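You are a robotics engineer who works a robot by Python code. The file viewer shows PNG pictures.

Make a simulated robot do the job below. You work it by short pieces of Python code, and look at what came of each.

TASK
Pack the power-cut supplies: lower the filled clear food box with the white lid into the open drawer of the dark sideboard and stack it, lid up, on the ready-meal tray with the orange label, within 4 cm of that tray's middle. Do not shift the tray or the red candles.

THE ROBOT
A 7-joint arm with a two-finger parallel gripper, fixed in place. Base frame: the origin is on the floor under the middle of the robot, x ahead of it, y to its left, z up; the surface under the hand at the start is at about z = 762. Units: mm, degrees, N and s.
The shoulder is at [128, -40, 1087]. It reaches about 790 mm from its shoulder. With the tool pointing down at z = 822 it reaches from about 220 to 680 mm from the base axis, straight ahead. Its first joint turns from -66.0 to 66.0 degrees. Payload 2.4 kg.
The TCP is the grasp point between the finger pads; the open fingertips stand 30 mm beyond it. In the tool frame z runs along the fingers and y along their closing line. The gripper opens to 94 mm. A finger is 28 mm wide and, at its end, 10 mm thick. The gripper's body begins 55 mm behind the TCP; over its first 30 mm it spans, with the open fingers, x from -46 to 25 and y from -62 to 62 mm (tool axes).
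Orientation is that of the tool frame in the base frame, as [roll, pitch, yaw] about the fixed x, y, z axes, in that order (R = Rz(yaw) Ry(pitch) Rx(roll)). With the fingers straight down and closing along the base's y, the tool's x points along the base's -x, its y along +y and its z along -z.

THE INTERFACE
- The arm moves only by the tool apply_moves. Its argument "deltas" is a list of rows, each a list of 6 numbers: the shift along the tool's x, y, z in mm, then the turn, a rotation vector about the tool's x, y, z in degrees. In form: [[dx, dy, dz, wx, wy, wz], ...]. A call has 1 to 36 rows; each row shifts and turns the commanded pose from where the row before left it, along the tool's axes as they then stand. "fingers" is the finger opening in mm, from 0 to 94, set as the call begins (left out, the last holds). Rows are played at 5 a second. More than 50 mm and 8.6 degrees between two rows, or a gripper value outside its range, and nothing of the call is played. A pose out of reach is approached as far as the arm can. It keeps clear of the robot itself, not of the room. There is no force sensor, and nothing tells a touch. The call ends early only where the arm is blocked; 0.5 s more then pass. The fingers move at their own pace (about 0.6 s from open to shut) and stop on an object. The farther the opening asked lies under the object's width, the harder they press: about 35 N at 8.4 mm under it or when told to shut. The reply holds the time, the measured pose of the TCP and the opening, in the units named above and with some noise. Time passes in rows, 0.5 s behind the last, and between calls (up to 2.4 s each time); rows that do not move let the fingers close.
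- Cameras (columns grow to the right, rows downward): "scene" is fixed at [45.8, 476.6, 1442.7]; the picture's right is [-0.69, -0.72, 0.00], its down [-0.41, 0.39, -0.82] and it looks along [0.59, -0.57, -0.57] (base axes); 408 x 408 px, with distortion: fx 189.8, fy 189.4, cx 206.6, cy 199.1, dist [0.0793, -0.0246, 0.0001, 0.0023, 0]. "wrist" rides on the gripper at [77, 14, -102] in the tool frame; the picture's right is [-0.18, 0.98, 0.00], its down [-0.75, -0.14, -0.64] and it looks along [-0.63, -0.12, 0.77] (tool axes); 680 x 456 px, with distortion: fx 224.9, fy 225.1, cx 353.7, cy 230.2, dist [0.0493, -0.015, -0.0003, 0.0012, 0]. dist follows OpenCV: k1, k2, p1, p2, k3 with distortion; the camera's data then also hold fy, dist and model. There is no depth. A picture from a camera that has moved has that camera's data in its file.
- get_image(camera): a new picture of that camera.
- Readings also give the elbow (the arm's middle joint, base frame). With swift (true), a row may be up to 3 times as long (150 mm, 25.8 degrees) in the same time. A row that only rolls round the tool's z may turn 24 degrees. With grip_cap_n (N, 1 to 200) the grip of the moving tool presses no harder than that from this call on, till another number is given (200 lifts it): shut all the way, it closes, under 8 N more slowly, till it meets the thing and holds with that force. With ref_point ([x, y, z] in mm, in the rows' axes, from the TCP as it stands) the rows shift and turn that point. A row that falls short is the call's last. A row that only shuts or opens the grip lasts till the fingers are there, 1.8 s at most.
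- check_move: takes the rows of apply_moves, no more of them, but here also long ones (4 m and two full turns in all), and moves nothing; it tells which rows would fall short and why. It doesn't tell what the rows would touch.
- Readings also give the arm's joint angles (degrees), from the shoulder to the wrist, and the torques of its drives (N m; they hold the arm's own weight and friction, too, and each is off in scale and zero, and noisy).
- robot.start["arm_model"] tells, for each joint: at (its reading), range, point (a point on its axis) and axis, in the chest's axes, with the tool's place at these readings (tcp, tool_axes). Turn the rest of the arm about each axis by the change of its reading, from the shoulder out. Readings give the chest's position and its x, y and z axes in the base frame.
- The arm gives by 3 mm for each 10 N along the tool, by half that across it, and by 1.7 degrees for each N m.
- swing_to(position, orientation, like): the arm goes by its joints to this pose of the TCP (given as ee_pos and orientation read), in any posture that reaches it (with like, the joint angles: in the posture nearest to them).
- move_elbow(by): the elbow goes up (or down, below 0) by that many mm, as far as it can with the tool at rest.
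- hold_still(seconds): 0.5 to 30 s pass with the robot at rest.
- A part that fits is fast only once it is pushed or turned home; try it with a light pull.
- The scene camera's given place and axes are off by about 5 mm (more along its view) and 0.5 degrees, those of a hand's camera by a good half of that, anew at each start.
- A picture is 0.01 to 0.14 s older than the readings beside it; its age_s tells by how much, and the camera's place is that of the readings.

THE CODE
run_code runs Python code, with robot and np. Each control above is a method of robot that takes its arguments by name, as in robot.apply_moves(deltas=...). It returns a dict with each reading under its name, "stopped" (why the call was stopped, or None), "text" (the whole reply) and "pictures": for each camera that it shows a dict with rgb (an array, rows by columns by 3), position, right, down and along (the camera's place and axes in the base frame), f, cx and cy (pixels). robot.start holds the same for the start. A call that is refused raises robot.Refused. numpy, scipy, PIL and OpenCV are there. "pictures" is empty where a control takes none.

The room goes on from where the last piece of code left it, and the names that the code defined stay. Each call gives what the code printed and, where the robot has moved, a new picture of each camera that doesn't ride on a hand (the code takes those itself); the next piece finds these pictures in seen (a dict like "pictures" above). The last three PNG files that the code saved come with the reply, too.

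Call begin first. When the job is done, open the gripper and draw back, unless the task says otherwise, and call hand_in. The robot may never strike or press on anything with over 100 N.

Request:
begin()

```text
The code runs in /workdir/runs/start0.
time_s: 0.0
ee_pos: [399.9, 47.1, 1252.0]
orientation: [180.0, 0.0, -180.0]
width: 94.3
joint angles: [17.3, -34.9, -1.4, 89.0, 0.0, 92.4, 17.7]
joint torques: [0.26, 0.11, -4.25, -3.68, 0.01, 0.04, 0.0]
elbow: [146.3, -37.7, 1413.2]
chest position: [-0.5, -0.4, 1120.7]
chest axes: [[1.0, 0.0, 0.0], [0.0, 1.0, 0.0], [0.0, 0.0, 1.0]]
at 0 s; pictures: scene
```

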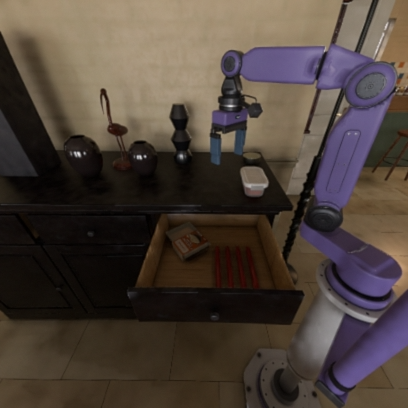

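```python
from PIL import Image
import cv2, json
print(robot.start.keys())
print({k:v for k,v in robot.start.items() if k not in('pictures',)})
def save(p,name,scale=2,crop=None):
    im=Image.fromarray(np.asarray(p['rgb']).astype(np.uint8))
    if crop: im=im.crop(crop)
    im=im.resize((int(im.width*scale),int(im.height*scale)),Image.LANCZOS); im.save(name)
w=robot.get_image(camera='wrist')
print(w.keys()); print(w['text'])
pw=w['pictures']['wrist']; print({k:v for k,v in pw.items() if k!='rgb'})
s=robot.get_image(camera='scene'); ps=s['pictures']['scene']; print({k:v for k,v in ps.items() if k!='rgb'})
save(pw,'w.png',2); save(ps,'s.png',5,(110,130,320,330))
```

```text
dict_keys(['stopped', 'text', 'time_s', 'ee_pos', 'orientation', 'width', 'joint angles', 'joint torques', 'elbow', 'chest position', 'chest axes', 'pictures', 'arm_model'])
{'stopped': None, 'text': 'time_s: 0.0\nee_pos: [399.9, 47.1, 1252.0]\norientation: [180.0, 0.0, -180.0]\nwidth: 94.3\njoint angles: [17.3, -34.9, -1.4, 89.0, 0.0, 92.4, 17.7]\njoint torques: [0.26, 0.11, -4.25, -3.68, 0.01, 0.04, 0.0]\nelbow: [146.3, -37.7, 1413.2]\nchest position: [-0.5, -0.4, 1120.7]\nchest axes: [[1.0, 0.0, 0.0], [0.0, 1.0, 0.0], [0.0, 0.0, 1.0]]', 'time_s': 0.0, 'ee_pos': [399.9, 47.1, 1252.0], 'orientation': [180.0, 0.0, -180.0], 'width': 94.3, 'joint angles': [17.3, -34.9, -1.4, 89.0, 0.0, 92.4, 17.7], 'joint torques': [0.26, 0.11, -4.25, -3.68, 0.01, 0.04, 0.0], 'elbow': [146.3, -37.7, 1413.2], 'chest position': [-0.5, -0.4, 1120.7], 'chest axes': [[1.0, 0.0, 0.0], [0.0, 1.0, 0.0], [0.0, 0.0, 1.0]], 'arm_model': {'at': [17.25, -34.93, -1.43, 88.98, -0.01, 92.44, 17.67], 'range': [[-64.0, 64.0], [-129.0, 129.0], [-84.0, 118.0], [2.0, 147.0], [-164.0, 164.0], [-115.0, 115.0], [-172.0, 172.0]], 'point': [[0.0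, 0.0, -113.0], [128.0, -39.7, -33.0], [128.0, -39.7, 0.0], [146.3, -33.9, 291.8], [227.1, -8.2, 321.9], [401.1, 47.3, 329.7], [401.1, 47.3, 266.7]], 'axis': [[0.0, 0.0, -1.0], [0.0, 0.0, -1.0], [-0.3036, 0.9528, 0.0], [-0.3036, 0.9528, 0.0], [0.9519, 0.3033, 0.0427], [-0.3036, 0.9528, -0.0001], [0.0, -0.0001, -1.0]], 'slides': [False, False, False, False, False, False, False], 'tcp': [401.1, 47.3, 131.7], 'tool_axes': [[-1.0, -0.0001, 0.0], [-0.0001, 1.0, -0.0001], [0.0, -0.0001, -1.0]]}}
dict_keys(['stopped', 'text', 'taken', 'pictures'])
taken
{'position': array([ 322.7,   61.7, 1353.7]), 'right': array([ 1.856e-01,  9.826e-01, -2.000e-04]), 'down': array([ 0.7525, -0.142 ,  0.6432]), 'along': array([ 0.632 , -0.1195, -0.7658]), 'f': 224.9, 'cx': 353.7, 'cy': 230.2, 'fy': 225.1, 'dist': array([ 0.0493, -0.015 , -0.0003,  0.0012,  0.    ]), 'model': 'radial', 'age_s': 0.039}
{'position': array([  45.8,  476.6, 1442.7]), 'right': array([-0.6934, -0.7205,  0.    ]), 'down': array([-0.4072,  0.3919, -0.825 ]), 'along': array([ 0.5944, -0.572 , -0.5652]), 'f': 189.8, 'cx': 206.6, 'cy': 199.1, 'fy': 189.4, 'dist': array([ 0.0793, -0.0246,  0.0001,  0.0023,  0.    ]), 'model': 'radial', 'age_s': 0.041}
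at 0 s; pictures: w.png, s.png
```

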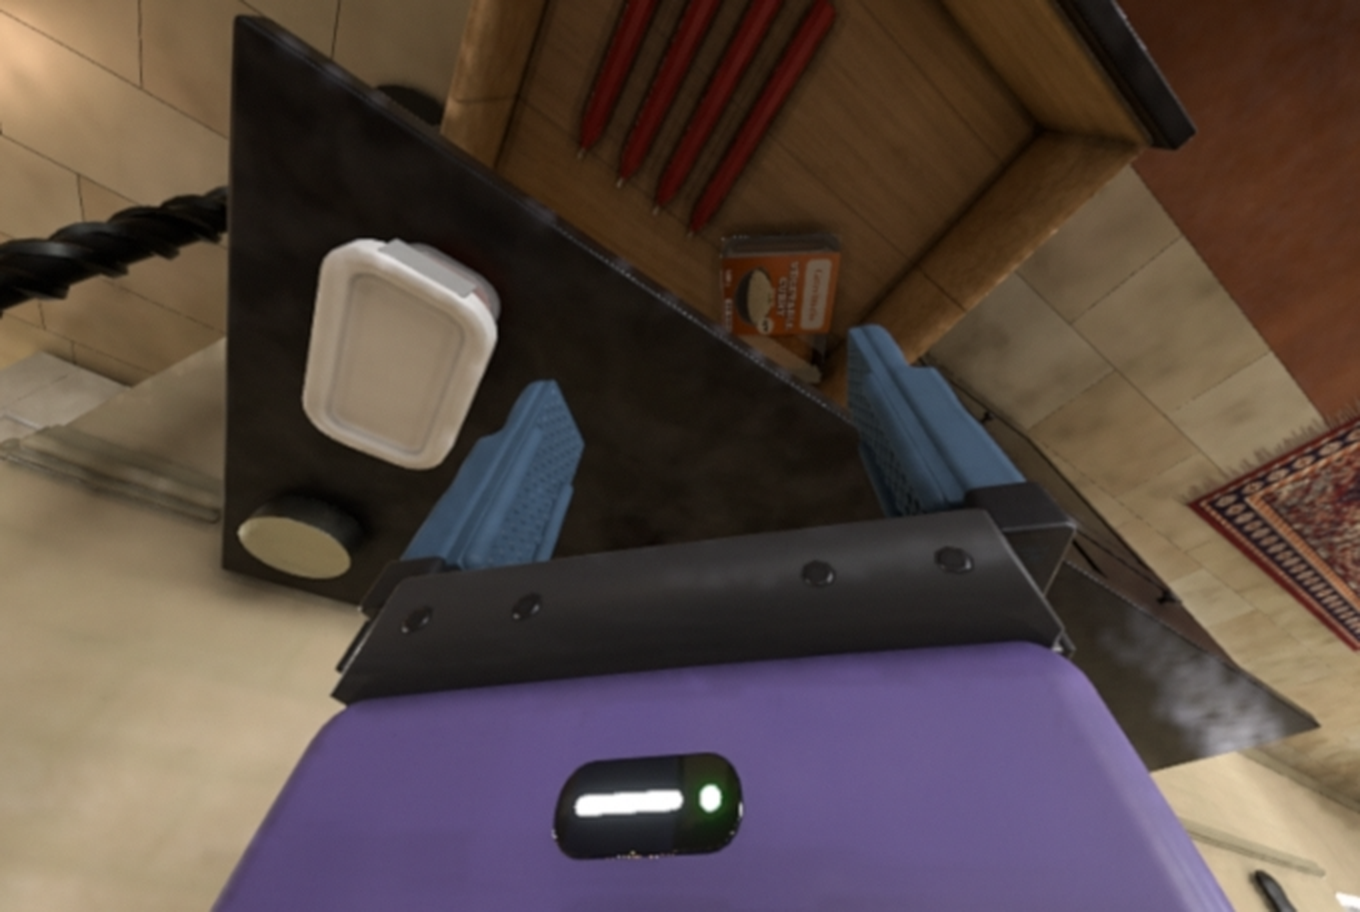

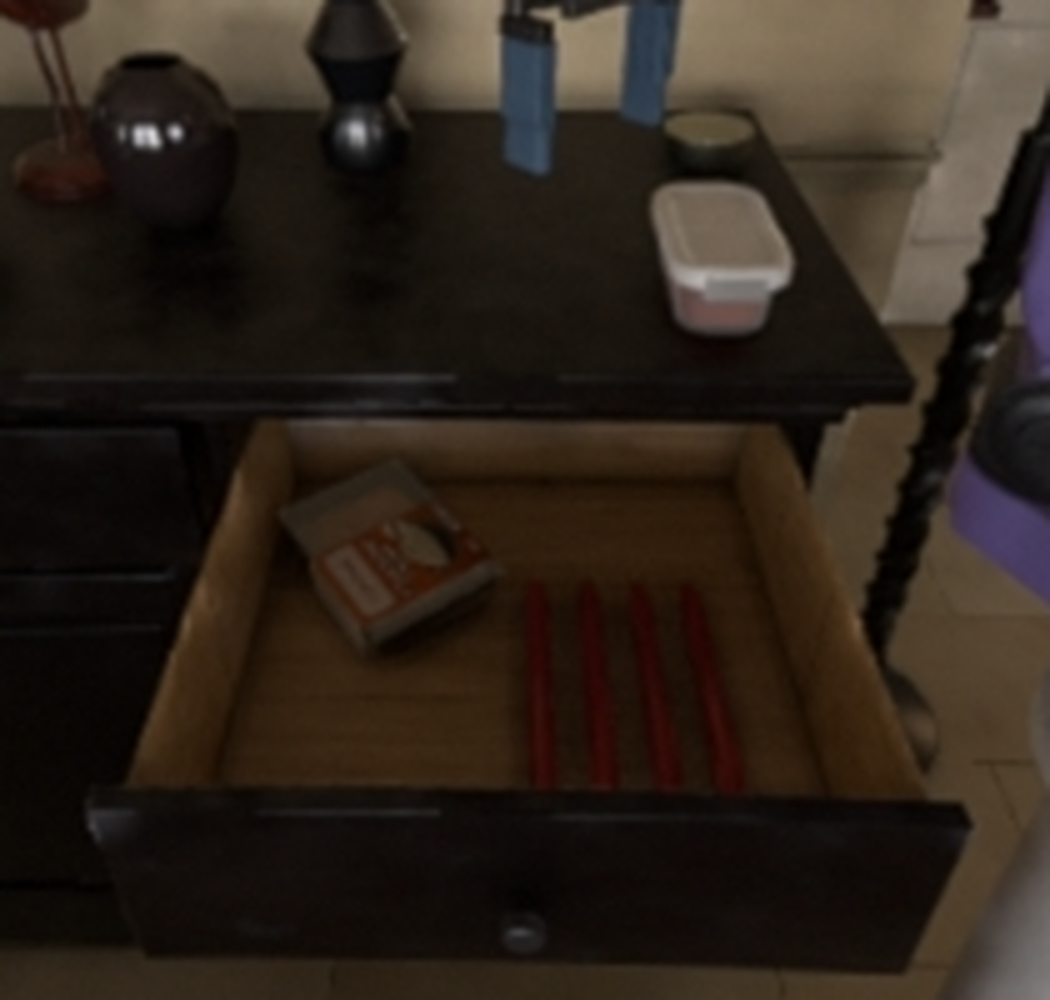

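```python
from scipy.spatial.transform import Rotation as Rot
np.set_printoptions(precision=1,suppress=True,linewidth=160)
def K(p): return np.array([[p['f'],0,p['cx']],[0,p['fy'],p['cy']],[0,0,1.]])
def RC(p): return np.array([p['right'],p['down'],p['along']],float)
def ray(p,uv):
    n=cv2.undistortPointsIter(np.array([[uv]],float),K(p),np.array(p['dist'],float),None,None,(3,100,1e-9))[0,0]
    d=RC(p).T@np.array([n[0],n[1],1.]); return np.array(p['position'],float),d/np.linalg.norm(d)
def onz(p,uv,z):
    o,d=ray(p,uv); return o+d*(z-o[2])/d[2]
def tri(*obs):
    A=np.zeros((3,3));b=np.zeros(3);rs=[]
    for p,uv in obs:
        o,d=ray(p,uv);M=np.eye(3)-np.outer(d,d);A+=M;b+=M@o;rs.append((M,o))
    x=np.linalg.solve(A,b);return x,np.array([np.linalg.norm(M@(x-o)) for M,o in rs])
def proj(p,X):
    X=np.atleast_2d(np.array(X,float)); c=(X-p['position'])@RC(p).T
    return cv2.projectPoints(c,np.zeros(3),np.zeros(3),K(p),np.array(p['dist'],float))[0][:,0]
S=lambda u,v:(110+u/5-.5,130+v/5-.5)
W=lambda u,v:(u/2-.5,v/2-.5)
pw0,ps0=pw,ps
for n,a,b in [('top front corner',(912,383),(238,17)),('top back corner',(750,111),(224,567)),('candle1 tip',(536,580),(695,230)),('candle4 tip',(689,584),(583,152)),
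 ('tray c1',(499,570),(722,238)),('tray c2',(366,637),(840,236)),('tray c3',(280,515),(820,383)),('drawer front left top',(90,793),(1178,148)),('lid centre',(721,228),(398,352)),('tin',(708,128),(295,545))]:
    print(n,tri((ps,S(*a)),(pw,W(*b))))
```

```text
top front corner (array([ 253. , -194.4,  989.2]), array([2.7, 2.7]))
top back corner (array([ 692.3, -643.2,  979.3]), array([4.5, 4.5]))
candle1 tip (array([454.3,  19.7, 761.6]), array([1., 1.]))
candle4 tip (array([358.8, -86.5, 751.9]), array([2., 2.]))
tray c1 (array([465.3,  52.4, 789.3]), array([2.9, 2.9]))
tray c2 (array([489.2, 184.8, 790.1]), array([3.2, 3.2]))
tray c3 (array([672.6, 155.4, 786.2]), array([3.9, 3.9]))
drawer front left top (array([440.4, 420.7, 904.7]), array([0.9, 0.9]))
lid centre (array([ 424.5, -165.6, 1073.2]), array([2.7, 2.7]))
tin (array([ 631. , -453.1, 1024.4]), array([5., 5.]))
at 0 s; pictures: none, as the robot has not moved
```

```python
st=dict(robot.start)
def pose(r=None):
    r=r or st
    return np.array(r['ee_pos'],float),Rot.from_euler('xyz',r['orientation'],degrees=True).as_matrix()
def Rz(a): return Rot.from_euler('z',a,degrees=True).as_matrix()
R0=np.diag([-1.,1,-1])
def Rt(yaw,tilt=0,roll=0):
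    # yaw about base z; tilt>0: fingers lean toward the hand's forward (-tool x) direction
    return Rz(yaw)@Rot.from_euler('y',-tilt,degrees=True).as_matrix()@Rot.from_euler('x',roll,degrees=True).as_matrix()@R0
def rows_between(p0,Ra,p1,Rb,step=30,ang=6):
    rv=Rot.from_matrix(Ra.T@Rb).as_rotvec()
    n=int(max(1,np.ceil(np.linalg.norm(p1-p0)/step),np.ceil(np.degrees(np.linalg.norm(rv))/ang)))
    rows=[];R=Ra.copy();dR=Rot.from_rotvec(rv/n).as_matrix()
    for i in range(n):
        rows.append([float(x) for x in list(R.T@((p1-p0)/n))+list(np.degrees(rv/n))]);R=R@dR
    return rows
def show(r):
    print({k:r[k] for k in('time_s','ee_pos','orientation','width','joint angles','joint torques','elbow','stopped') if k in r})
def play(rows,**kw):
    global st
    for i in range(0,len(rows),36):
        r=robot.apply_moves(deltas=rows[i:i+36],**kw); st=r
        if r['stopped']: print('STOPPED',r['text']);break
    return r
def goto(p,R=None,step=30,ang=6,quiet=False,**kw):
    p0,Ra=pose(); R=Ra if R is None else R
    r=play(rows_between(p0,Ra,np.array(p,float),R,step,ang),**kw)
    if not quiet: show(r)
    return r
def check(*wps):
    p0,Ra=pose();rows=[]
    for p,R in wps:
        rows+=rows_between(p0,Ra,np.array(p,float),R,150,25);p0,Ra=np.array(p,float),R
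    return robot.check_move(deltas=rows)['text']
views={}
def snap(name,scale=2):
    p=robot.get_image(camera='wrist')['pictures']['wrist'];views[name]=p;save(p,name+'.png',scale);return p
views['w0']=pw0
print(check(([400,150,1180],Rt(-45))))
print(check(([400,150,1180],Rt(-45)),([400,-120,1200],Rt(-45))))
```

```text
every row is in reach
every row is in reach
at 0 s; pictures: scene
```

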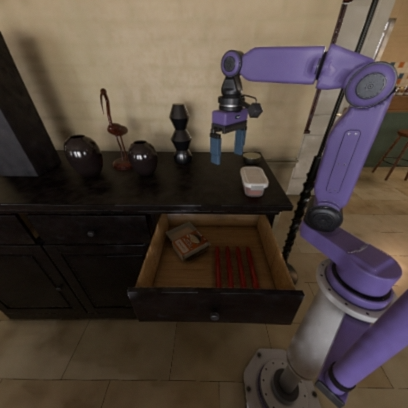

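```python
goto([470,170,1150],Rt(-45,10)); snap('w1')
goto([500,170,1060],Rt(-45,20)); snap('w2')
```

```text
{'time_s': 2.1, 'ee_pos': [471.6, 171.6, 1148.7], 'orientation': [-179.9, 10.1, 135.1], 'width': 94.3, 'joint angles': [-2.0, -29.5, 15.4, 90.8, -10.4, 71.8, 79.5], 'joint torques': [0.56, 0.13, -7.07, -3.4, -0.09, -0.11, -0.05], 'elbow': [222.7, 58.8, 1394.4], 'stopped': None}
{'time_s': 3.4, 'ee_pos': [499.0, 169.2, 1059.2], 'orientation': [179.8, 19.7, 134.7], 'width': 94.3, 'joint angles': [-3.3, -29.9, 24.0, 100.2, -24.1, 54.0, 92.3], 'joint torques': [0.38, -0.02, -7.53, -3.23, -0.23, 0.05, -0.06], 'elbow': [254.0, 85.0, 1373.7], 'stopped': None}
at 3 s; pictures: scene, w1.png, w2.png
```

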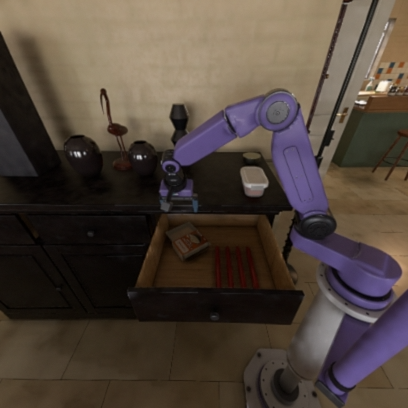

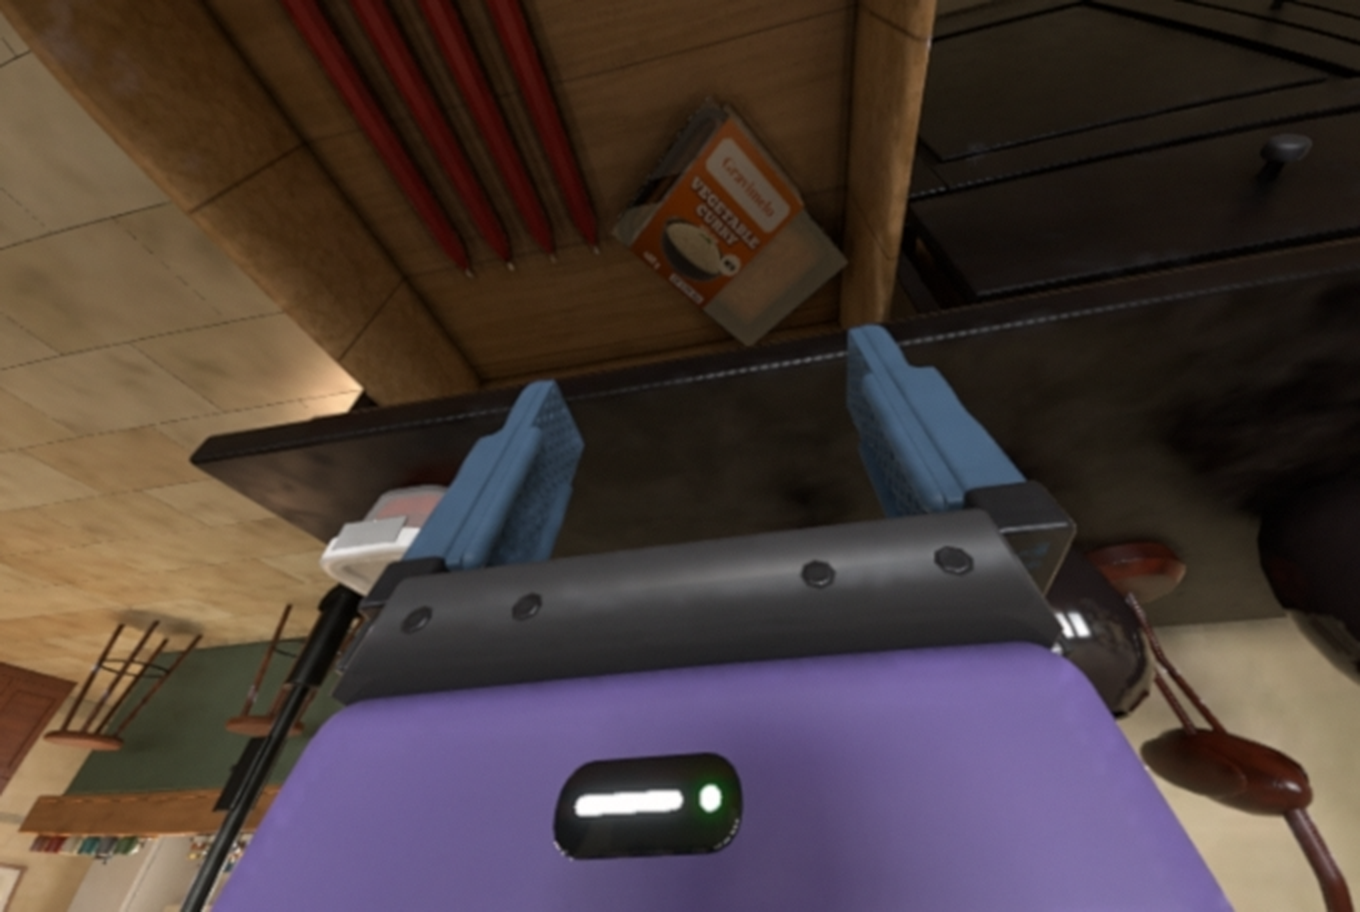

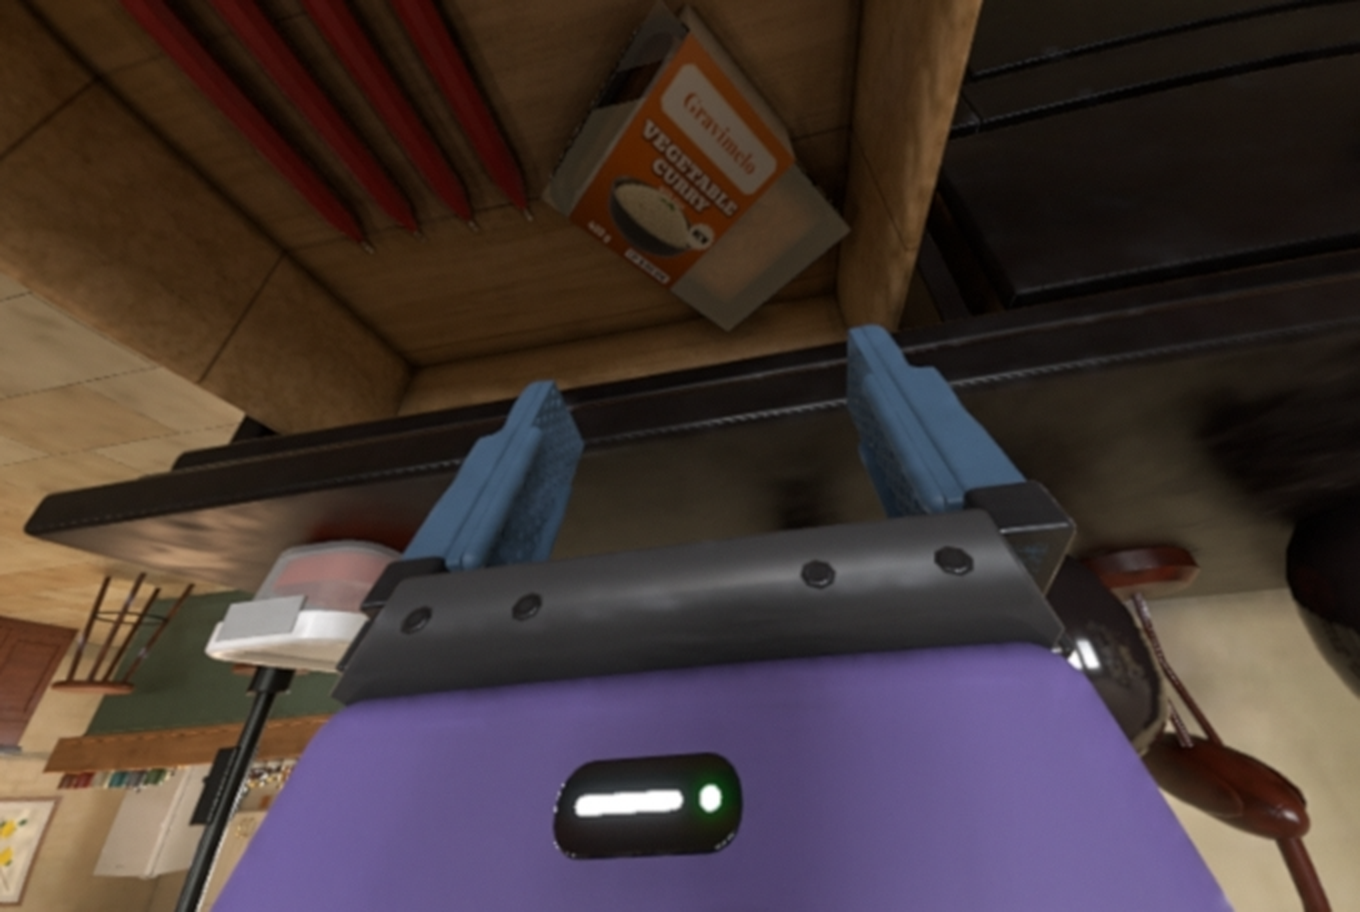

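```python
w1,w2=views['w1'],views['w2']
def T(name,*obs):
    x,e=tri(*obs); print(name,x,e); return x
c1=T('c1',(w1,W(613,232)),(w2,W(544,197)),(pw0,W(722,238)))
c4=T('c4',(w1,W(749,346)),(w2,W(727,331)),(ps0,S(396,458)))
c3=T('c3',(w1,W(847,261)),(w2,W(850,230)),(pw0,W(820,383)),(ps0,S(280,515)))
T('label a',(w1,W(702,307)),(w2,W(669,288)))
T('label b',(w1,W(804,206)),(w2,W(794,160)))
T('label c',(w1,W(727,117)),(w2,W(688,33)))
T('label d',(w1,W(631,246)),(w2,W(568,215)))
T('nr1',(w1,W(730,265)),(w2,W(700,237)),(pw0,W(765,326)))
T('wick1',(w1,W(597,250)),(w2,W(531,217)),(pw0,W(690,236)))
T('wick4',(w1,W(470,274)),(w2,W(371,250)),(pw0,W(579,158)))
T('top corner',(w1,W(191,461)),(w2,W(24,530)),(pw0,W(235,17)))
T('top corner low',(w1,W(208,438)),(w2,W(44,496)))
T('back right floor',(w1,W(482,383)),(w2,W(414,367)),(ps0,S(735,483)))
T('back left floor',(w2,W(836,295)),(ps0,S(297,483)))
```

```text
c1 [459.8  51.2 798.2] [0.4 0.4 0.8]
c4 [642.2  25.7 800.4] [1.6 2.7 4.3]
c3 [669.2 153.7 790.3] [2.8 2.4 4.9 4.3]
label a [569.8  35.6 801.3] [0.5 0.5]
label b [591.3 166.5 799.7] [0. 0.]
label c [499.4 177.1 786. ] [0.6 0.6]
label d [477.4  52.1 804.4] [0.6 0.6]
nr1 [567.8  88.3 802.4] [1.  1.1 2.1]
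wick1 [457.4  13.9 771. ] [1.2 0.5 0.7]
wick4 [360.2 -85.7 769.4] [2.7 0.8 3.5]
top corner [ 250.5 -193.3  995.7] [0.3 1.8 1.5]
top corner low [ 247.7 -194.2  972.3] [0.7 0.7]
back right floor [ 403.2 -232.9  760.3] [3.8 0.8 3.3]
back left floor [818.4  45.6 659.2] [2.3 2.3]
at 3 s; pictures: none, as the robot has not moved
```

```python
for p,pts in [(w1,[(191,461),(500,410),(800,362),(1100,312)]),(w2,[(24,530),(430,467),(800,408),(1100,357)]),(pw0,[(270,20),(545,210),(840,412)])]:
    print([onz(p,W(*q),995)[:2] for q in pts])
def plan(p,z,xr,yr,s=3,gain=1.6,grid=50):
    xs=np.arange(xr[0],xr[1],1/s);ys=np.arange(yr[1],yr[0],-1/s)
    X,Y=np.meshgrid(xs,ys);P=np.stack([X.ravel(),Y.ravel(),np.full(X.size,z)],1)
    c=(P-p['position'])@RC(p).T;x=c[:,0]/c[:,2];y=c[:,1]/c[:,2];r2=x*x+y*y;k1,k2,p1,p2,_=p['dist'];f=1+k1*r2+k2*r2*r2
    u=p['f']*(x*f+2*p1*x*y+p2*(r2+2*x*x))+p['cx'];v=p['fy']*(y*f+p1*(r2+2*y*y)+2*p2*x*y)+p['cy']
    bad=(c[:,2]<=0)|(r2>4.5);u[bad]=-9
    im=cv2.remap(np.asarray(p['rgb']).astype(np.uint8),u.reshape(X.shape).astype('f4'),v.reshape(X.shape).astype('f4'),cv2.INTER_CUBIC)
    im=(255*(im/255.)**(1/gain)).astype(np.uint8).copy()
    for g in range(int(np.ceil(xr[0]/grid))*grid,int(xr[1]),grid):
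        a=int((g-xr[0])*s);cv2.line(im,(a,0),(a,12),(0,255,0),1);cv2.putText(im,str(g),(a+2,24),0,.45,(0,255,0))
        for h in range(int(np.ceil(yr[0]/grid))*grid,int(yr[1]),grid):
            b=int((yr[1]-h)*s);cv2.drawMarker(im,(a,b),(0,255,0),0,7)
    for h in range(int(np.ceil(yr[0]/grid))*grid,int(yr[1]),grid):
        b=int((yr[1]-h)*s);cv2.putText(im,str(h),(2,b-2),0,.45,(0,255,0))
    return im
ims=[plan(p,800,(420,720),(-30,240),2.4) for p in (pw0,w1,w2,ps0)]
Image.fromarray(np.vstack([np.hstack(ims[:2]),np.hstack(ims[2:])])).save('plan.png')
```

```text
[array([ 250.1, -195.1]), array([426.2, -16.1]), array([576.9, 133.1]), array([702.5, 256.7])]
[array([ 248.4, -193.9]), array([438.2,  -4.6]), array([580.4, 138.8]), array([672.5, 233.5])]
[array([ 256.7, -176. ]), array([371.7, -64.3]), array([581.8, 139.7])]
at 3 s; pictures: plan.png
```

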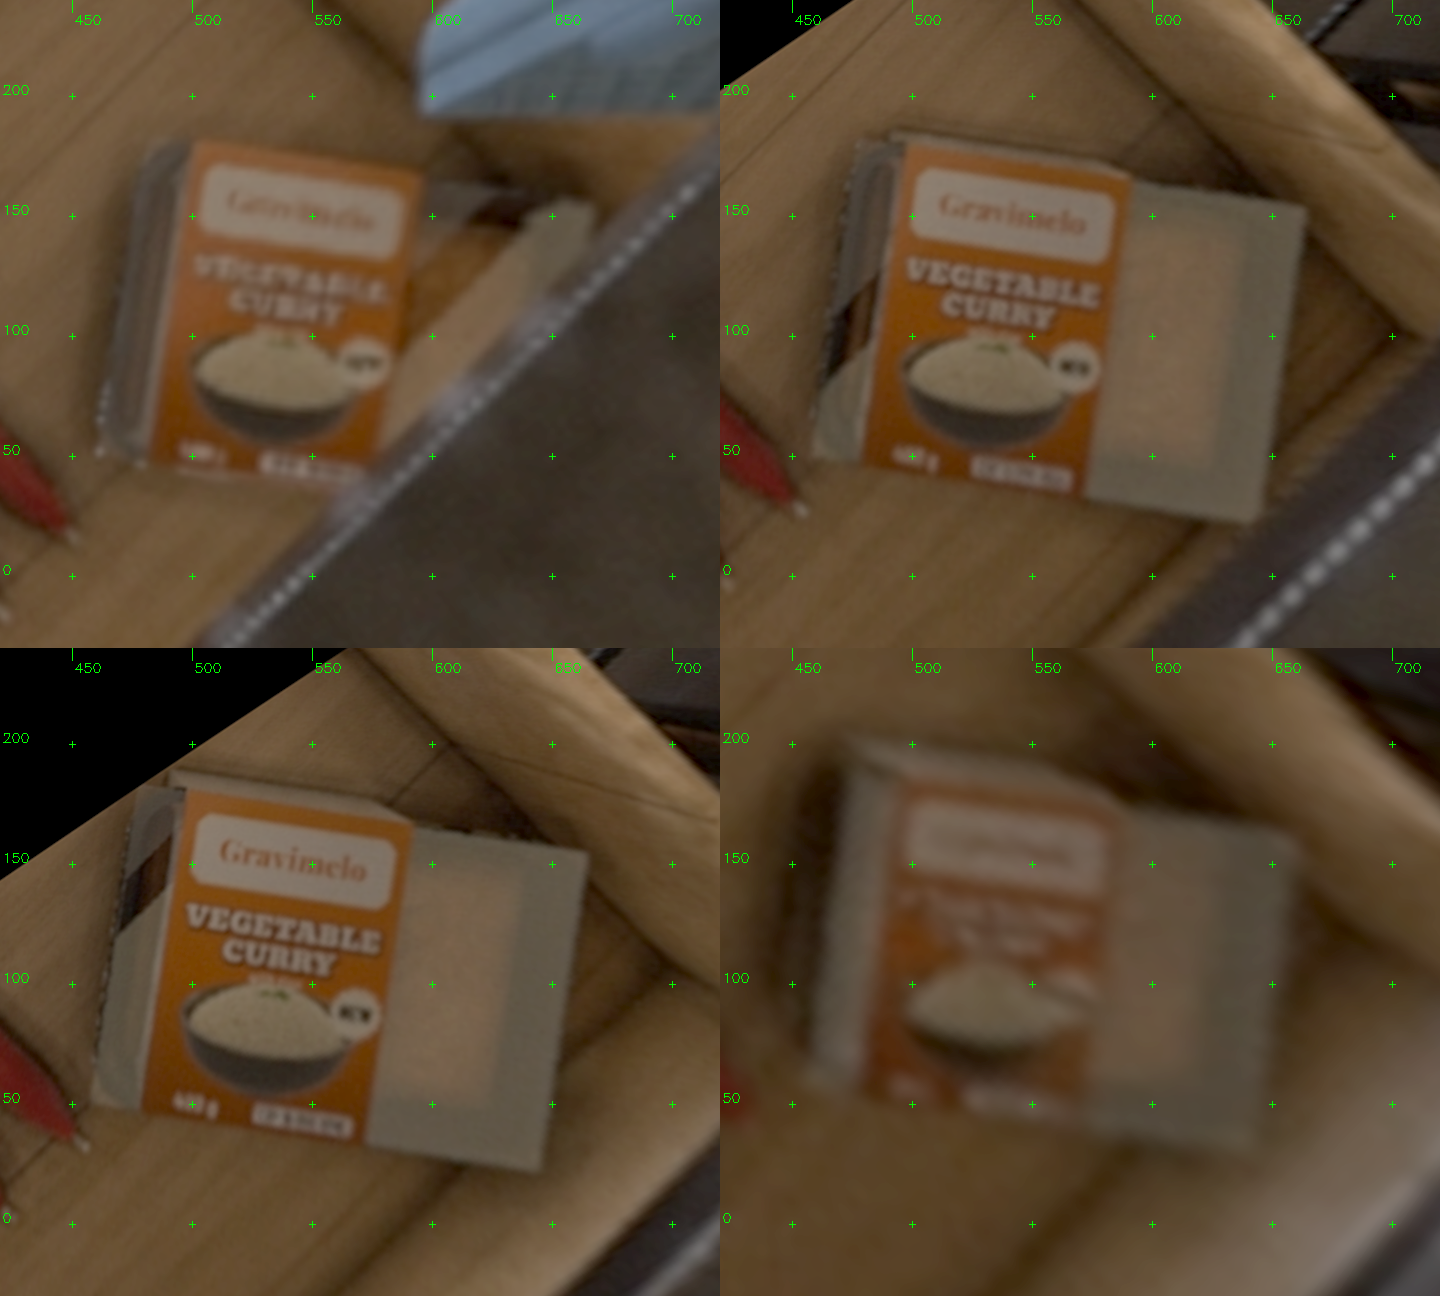

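```python
goto([470,120,1200],Rt(-45,10),quiet=True)
goto([440,-170,1200],Rt(-40,10)); snap('w3')
goto([380,-130,1160],Rt(-40,20)); snap('w4')
```

```text
{'time_s': 7.5, 'ee_pos': [440.4, -170.3, 1198.5], 'orientation': [-180.0, 9.8, 140.1], 'width': 94.3, 'joint angles': [33.5, -19.6, 3.0, 95.9, -4.5, 72.4, 27.0], 'joint torques': [-0.32, -0.04, -5.41, -3.59, -0.17, -0.2, 0.04], 'elbow': [154.8, -81.7, 1407.3], 'stopped': None}
{'time_s': 8.5, 'ee_pos': [379.1, -130.3, 1160.9], 'orientation': [-179.9, 20.2, 140.3], 'width': 94.3, 'joint angles': [30.5, -25.9, -15.1, 124.0, -14.2, 55.3, 41.7], 'joint torques': [0.72, 0.32, -2.46, -4.23, -0.13, -0.15, -0.04], 'elbow': [64.9, -62.7, 1407.0], 'stopped': None}
at 9 s; pictures: scene, w3.png, w4.png
```

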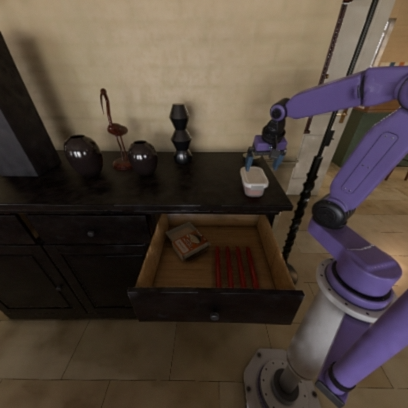

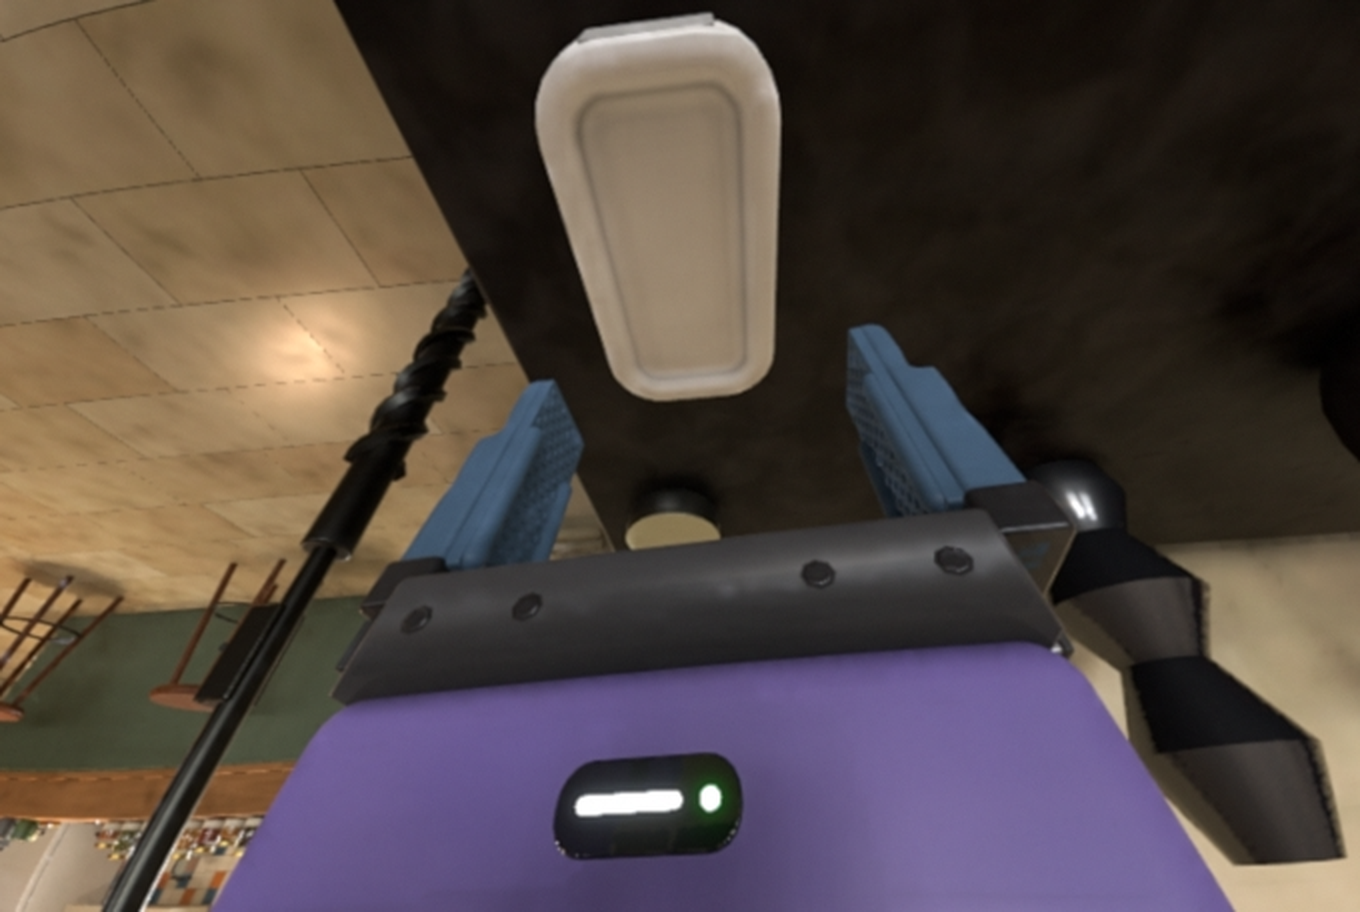

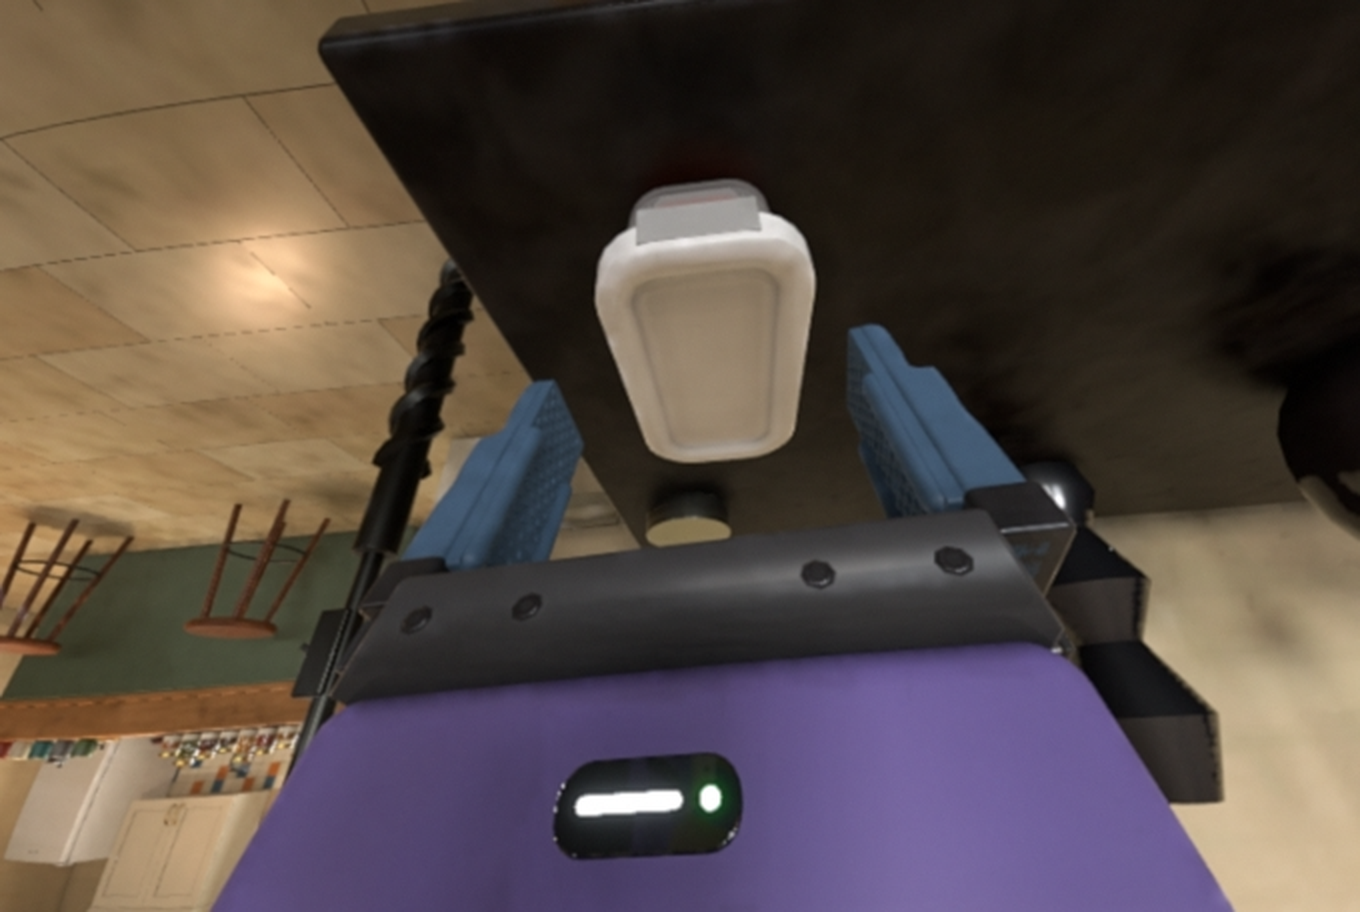

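```python
w3,w4=views['w3'],views['w4']
T('latch top L',(w4,W(637,245)),(w3,W(577,43)),(pw0,W(379,252)),(w2,W(215,640)))
T('latch top R',(w4,W(761,231)),(w3,W(714,26)),(pw0,W(466,297)),(w2,W(293,632)))
T('latch low L',(w4,W(637,209)),(pw0,W(396,239)),(w2,W(230,603)))
T('latch low R',(w4,W(756,196)),(pw0,W(477,285)),(w2,W(304,596)))
T('top corner',(w1,W(191,461)),(w2,W(24,530)),(pw0,W(235,17)),(w4,W(319,47)))
ims=[plan(p,1068,(320,540),(-270,-70),3.2,gain=1.0) for p in (pw0,w3,w4,ps0)]
Image.fromarray(np.vstack([np.hstack(ims[:2]),np.hstack(ims[2:])])).save('plan.png')
```

```text
latch top L [ 364.4 -147.5 1061.7] [0.8 0.1 2.1 2.1]
latch top R [ 399.5 -112.5 1061.6] [1.1 0.2 1.2 0.7]
latch low L [ 363.2 -147.  1040.3] [0.4 1.4 1.8]
latch low R [ 398.3 -111.7 1041.5] [0.4 0.8 0.9]
top corner [ 250.7 -193.   995.8] [0.3 1.9 1.4 0.3]
at 9 s; pictures: plan.png
```

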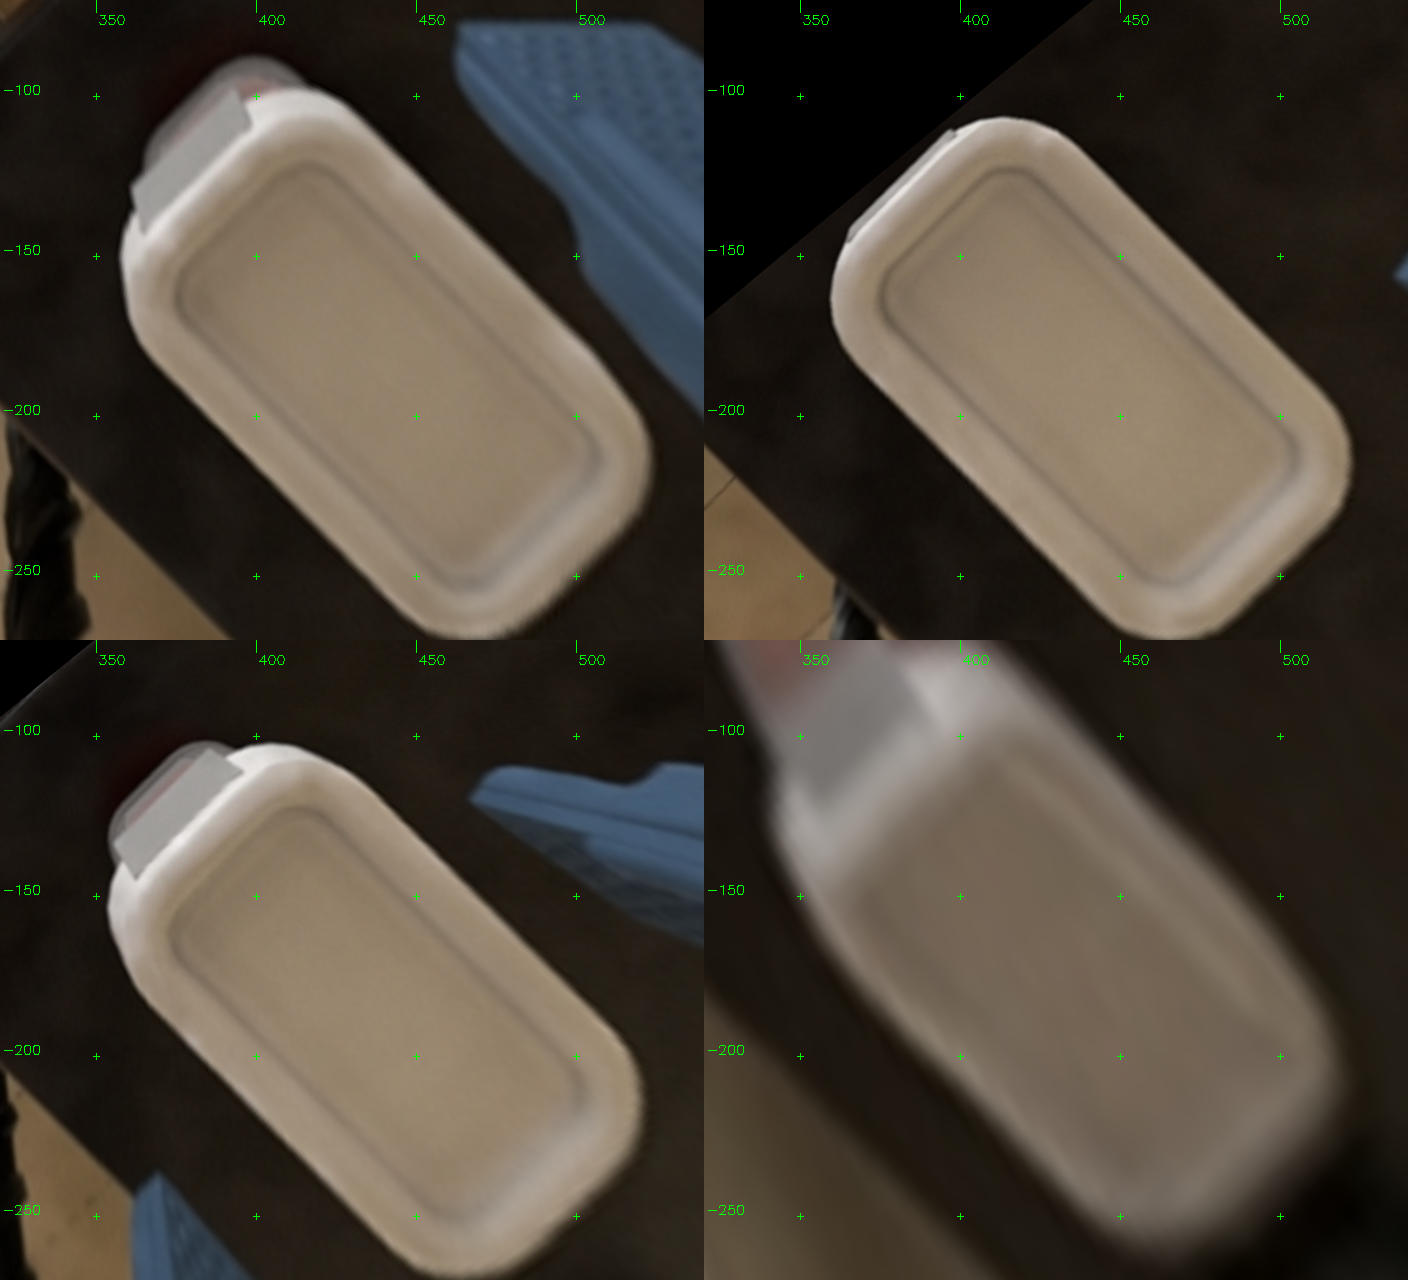

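```python
am=robot.start['arm_model'];CH=np.array([-0.5,-0.4,1120.7])
AT=np.array(am['at']);PT=np.array(am['point'])+CH;AX=np.array(am['axis']);AX/=np.linalg.norm(AX,axis=1)[:,None];RNG=np.array(am['range'])
TCP0=np.array(am['tcp'])+CH;TA0=np.array(am['tool_axes']).T
def fk(q,full=False):
    R=np.eye(3);t=np.zeros(3);pts=[]
    for i in range(7):
        pts.append(R@PT[i]+t)
        Ri=Rot.from_rotvec(AX[i]*np.radians(q[i]-AT[i])).as_matrix();t=t+R@(PT[i]-Ri@PT[i]);R=R@Ri
    return (R@TCP0+t,R@TA0,np.array(pts)) if full else (R@TCP0+t,R@TA0)
print(fk(st['joint angles'],True),pose())
EU=np.array([0.704,0.710,0]);EV=np.array([0.710,-0.704,0]);EZ=np.array([0,0,1.])
def uvz(X): X=np.array(X,float);return np.stack([X@EU,X@EV,X@EZ],-1)
def xyz(u,v,z): return u*EU+v*EV+z*EZ
for n,q,z in [('zig',(357,165),995),('vase',(175,215),995),('tin',(708,160),995)]:
    print(n,onz(ps0,S(*q),z),uvz(onz(ps0,S(*q),z)))
# lamp pole
for a in [(w3,(331,545)),(w4,(372,548))]: pass
x=T('lamp collar',(w3,W(328,548)),(w4,W(373,549)));print(uvz(x))
print('drawer front corners',uvz(onz(ps0,S(90,793),905)),uvz(onz(ps0,S(965,805),905)))
from scipy.optimize import least_squares
def ik(p,R,q0):
    def f(q):
        a,B=fk(q);return np.r_[a-p,200*Rot.from_matrix(B@R.T).as_rotvec(),0.002*(q-q0)]
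    s=least_squares(f,np.clip(q0,RNG[:,0]+1,RNG[:,1]-1),bounds=(RNG[:,0]+.5,RNG[:,1]-.5));return s.x,np.linalg.norm(s.fun[:6])
def Rf(yaw,tilt): return Rt(yaw,tilt)@Rz(180)
rng=np.random.default_rng(0)
for tilt in (55,65,75):
    print('tilt',tilt)
    p=xyz(177,398,1023)
    for k in range(10):
        q,e=ik(p,Rf(-45,tilt),rng.uniform(RNG[:,0],RNG[:,1]))
        if e<1: print(q,fk(q,True)[2][3])
```

```text
(array([ 379. , -129.7, 1160.9]), array([[-0.7,  0.6,  0.3],
       [ 0.6,  0.8, -0.2],
       [-0.3, -0. , -0.9]]), array([[  -0.5,   -0.4, 1007.7],
       [ 115. ,  -68.4, 1087.7],
       [ 115. ,  -68.4, 1120.7],
       [  64.8,  -64.4, 1408.8],
       [ 154.5,  -71.6, 1405.9],
       [ 326.9,  -85.5, 1346.7],
       [ 343.4,  -99.5, 1287.6]])) (array([ 379.1, -130.3, 1160.9]), array([[-0.7,  0.6,  0.3],
       [ 0.6,  0.8, -0.2],
       [-0.3, -0. , -0.9]]))
zig [ 890.2 -129.5  995. ] [534.7 723.3 995. ]
vase [917.3  86.3 995. ] [707.  590.5 995. ]
tin [ 616.6 -431.1  995. ] [128.  741.3 995. ]
lamp collar [ 346.9 -686.5 1025.7] [0.5 0.5]
[-243.2  729.6 1025.7]
drawer front corners [607.7  15.8 905. ] [ 99.4  18.4 905. ]
tilt 55
[ -32.9   64.7   18.3  146.5 -163.2   40.3   -5.3] [ 210.9   11.  1389. ]
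[  63.5  -82.6   21.8  138.8 -101.3   48.7  -23.4] [ 184.6  -77.  1381.4]
[-63.5  97.7  25.6 130.5  17.1 -31.8 171.5] [ 183.    35.3 1371.9]
[ -32.9   64.7   18.3  146.5 -163.2   40.3   -5.3] [ 210.9   11.  1389. ]
[  48.2  -64.8   18.3  146.5 -107.4   49.   -17.8] [ 200.4  -67.2 1389. ]
[  48.2  -64.8   18.3  146.5 -107.4   49.   -17.8] [ 200.4  -67.2 1389. ]
[ -32.9   64.7   18.3  146.5 -163.2   40.3   -5.3] [ 210.9   11.  1389. ]
tilt 65
[ 63.5 -86.3  28.1 140.5  73.2 -61.2 168. ] [ 207.5  -58.1 1365. ]
[ 63.5 -86.3  28.1 140.5  73.2 -61.2 168. ] [ 207.5  -58.1 1365. ]
[  53.4  -75.2   26.5  145.7 -109.6   62.1   -8.1] [ 222.2  -50.8 1369.4]
tilt 75
[  51.6  -76.2   35.1  146.5 -110.9   75.6    1.6] [ 254.8  -27.  1343.7]
at 9 s; pictures: none, as the robot has not moved
```

```python
print(uvz(pose()[0]))
for P,R in [(xyz(180,320,1100),Rt(-45,50)),(xyz(190,315,1090),Rt(-45,55)),(xyz(200,330,1110),Rt(-50,55)),(xyz(290,440,1090),Rt(-135,50)),(xyz(280,340,1090),Rt(-90,55))]:
    print(P,check((P,R)))
    q,e=ik(P,R,np.array(st['joint angles']));print(q,e)
```

```text
[ 174.4  360.9 1160.9]
[ 353.9  -97.5 1100. ] every row is in reach
[ 44.8 -79.3  -7.5 146.5 -67.2  54.8 127.9] 0.0005092687872665953
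[ 357.4  -86.9 1090. ] every row is in reach
[ 46.5 -86.3  -0.4 146.5 -72.5  58.8 139.6] 0.0005010381373693942
[ 375.1  -90.3 1110. ] every row is in reach
[ 30.6 -63.9  -6.3 146.5 -70.1  59.9 132.7] 0.00043420024086031497
[ 516.6 -103.9 1090. ] every row is in reach
[  8.  -10.7  47.9  64.7 -32.5 106.  139.7] 0.00026405008749176394
[ 438.5  -40.6 1090. ] every row is in reach
[  7.9 -32.6  21.9 114.7 -49.2  79.5 140.6] 0.0001926800965196458
at 9 s; pictures: scene
```

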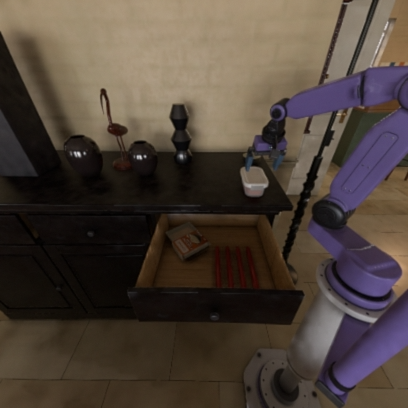

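```python
goto(xyz(180,315,1150),Rt(-45,48),step=20,ang=4)
goto(xyz(180,305,1100),Rt(-45,48),step=20,ang=4); snap('w5')
print(check((xyz(175,305,1060),Rt(-45,48))))
```

```text
{'time_s': 11.8, 'ee_pos': [350.2, -92.9, 1150.2], 'orientation': [179.6, 48.0, 134.2], 'width': 94.3, 'joint angles': [40.5, -74.5, -18.4, 140.8, -56.0, 61.5, 109.8], 'joint torques': [0.52, 0.42, -1.91, -3.56, -0.64, 0.23, -0.07], 'elbow': [48.8, -123.2, 1407.3], 'stopped': None}
{'time_s': 12.7, 'ee_pos': [343.8, -87.7, 1100.0], 'orientation': [-179.6, 48.1, 135.3], 'width': 94.3, 'joint angles': [42.6, -79.6, -10.0, 147.3, -62.8, 56.0, 125.5], 'joint torques': [0.3, 0.24, -2.8, -3.19, -0.48, 0.42, -0.04], 'elbow': [78.7, -104.4, 1413.9], 'stopped': None}
every row is in reach
at 13 s; pictures: scene, w5.png
```

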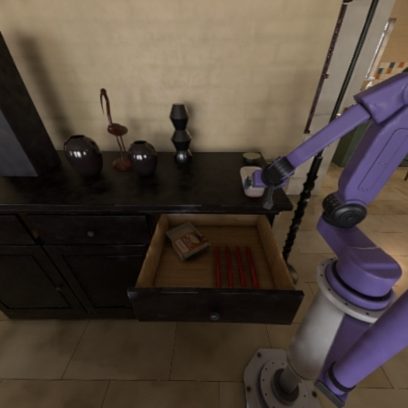

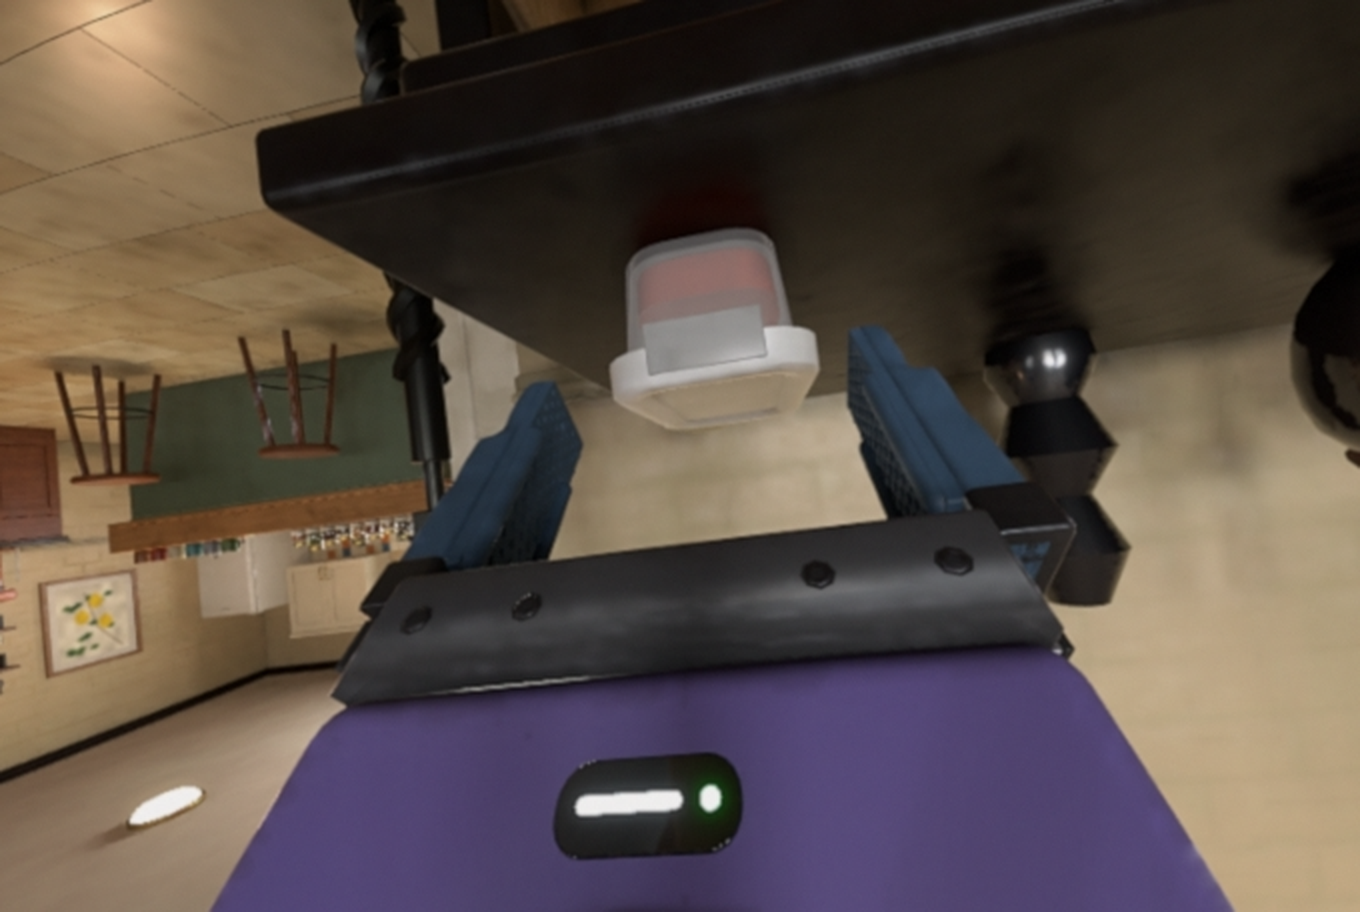

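```python
goto(xyz(170,305,1055),Rt(-45,48),step=20,ang=4); w6=snap('w6'); w5=views['w5']
def rect(p,O,A,B,ar,br,s=4,gain=1.3,grid=20):
    xs=np.arange(ar[0],ar[1],1/s);ys=np.arange(br[1],br[0],-1/s)
    X,Y=np.meshgrid(xs,ys);P=O+X.ravel()[:,None]*A+Y.ravel()[:,None]*B
    c=(P-p['position'])@RC(p).T;x=c[:,0]/c[:,2];y=c[:,1]/c[:,2];r2=x*x+y*y;k1,k2,p1,p2,_=p['dist'];f=1+k1*r2+k2*r2*r2
    u=p['f']*(x*f+2*p1*x*y+p2*(r2+2*x*x))+p['cx'];v=p['fy']*(y*f+p1*(r2+2*y*y)+2*p2*x*y)+p['cy']
    bad=(c[:,2]<=0)|(r2>4.5);u[bad]=-9
    im=cv2.remap(np.asarray(p['rgb']).astype(np.uint8),u.reshape(X.shape).astype('f4'),v.reshape(X.shape).astype('f4'),cv2.INTER_CUBIC)
    im=(255*(im/255.)**(1/gain)).astype(np.uint8).copy()
    for g in range(int(np.ceil(ar[0]/grid))*grid,int(ar[1]),grid):
        a=int((g-ar[0])*s);cv2.putText(im,str(g),(a-12,14),0,.42,(0,255,0))
        for h in range(int(np.ceil(br[0]/grid))*grid,int(br[1]),grid):
            b=int((br[1]-h)*s);cv2.drawMarker(im,(a,b),(0,255,0),0,7)
    for h in range(int(np.ceil(br[0]/grid))*grid,int(br[1]),grid):
        b=int((br[1]-h)*s);cv2.putText(im,str(h),(2,b-2),0,.42,(0,255,0))
    return im
ims=[rect(p,392*EV,EU,EZ,(110,245),(980,1090),5) for p in (w5,w6)]
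Image.fromarray(np.hstack(ims)).save('plan.png')
print(uvz(w5['position']),uvz(w6['position']))
```

```text
{'time_s': 13.8, 'ee_pos': [336.7, -95.0, 1054.5], 'orientation': [-179.6, 48.1, 135.3], 'width': 94.3, 'joint angles': [54.8, -92.1, 3.4, 147.8, -72.2, 50.8, 141.7], 'joint torques': [0.53, -0.05, -3.74, -2.32, -0.43, 0.57, -0.06], 'elbow': [110.3, -82.3, 1410.0], 'stopped': None}
[ 193.8  180.3 1109.3] [ 184.8  179.  1064.4]
at 14 s; pictures: scene, w6.png, plan.png
```

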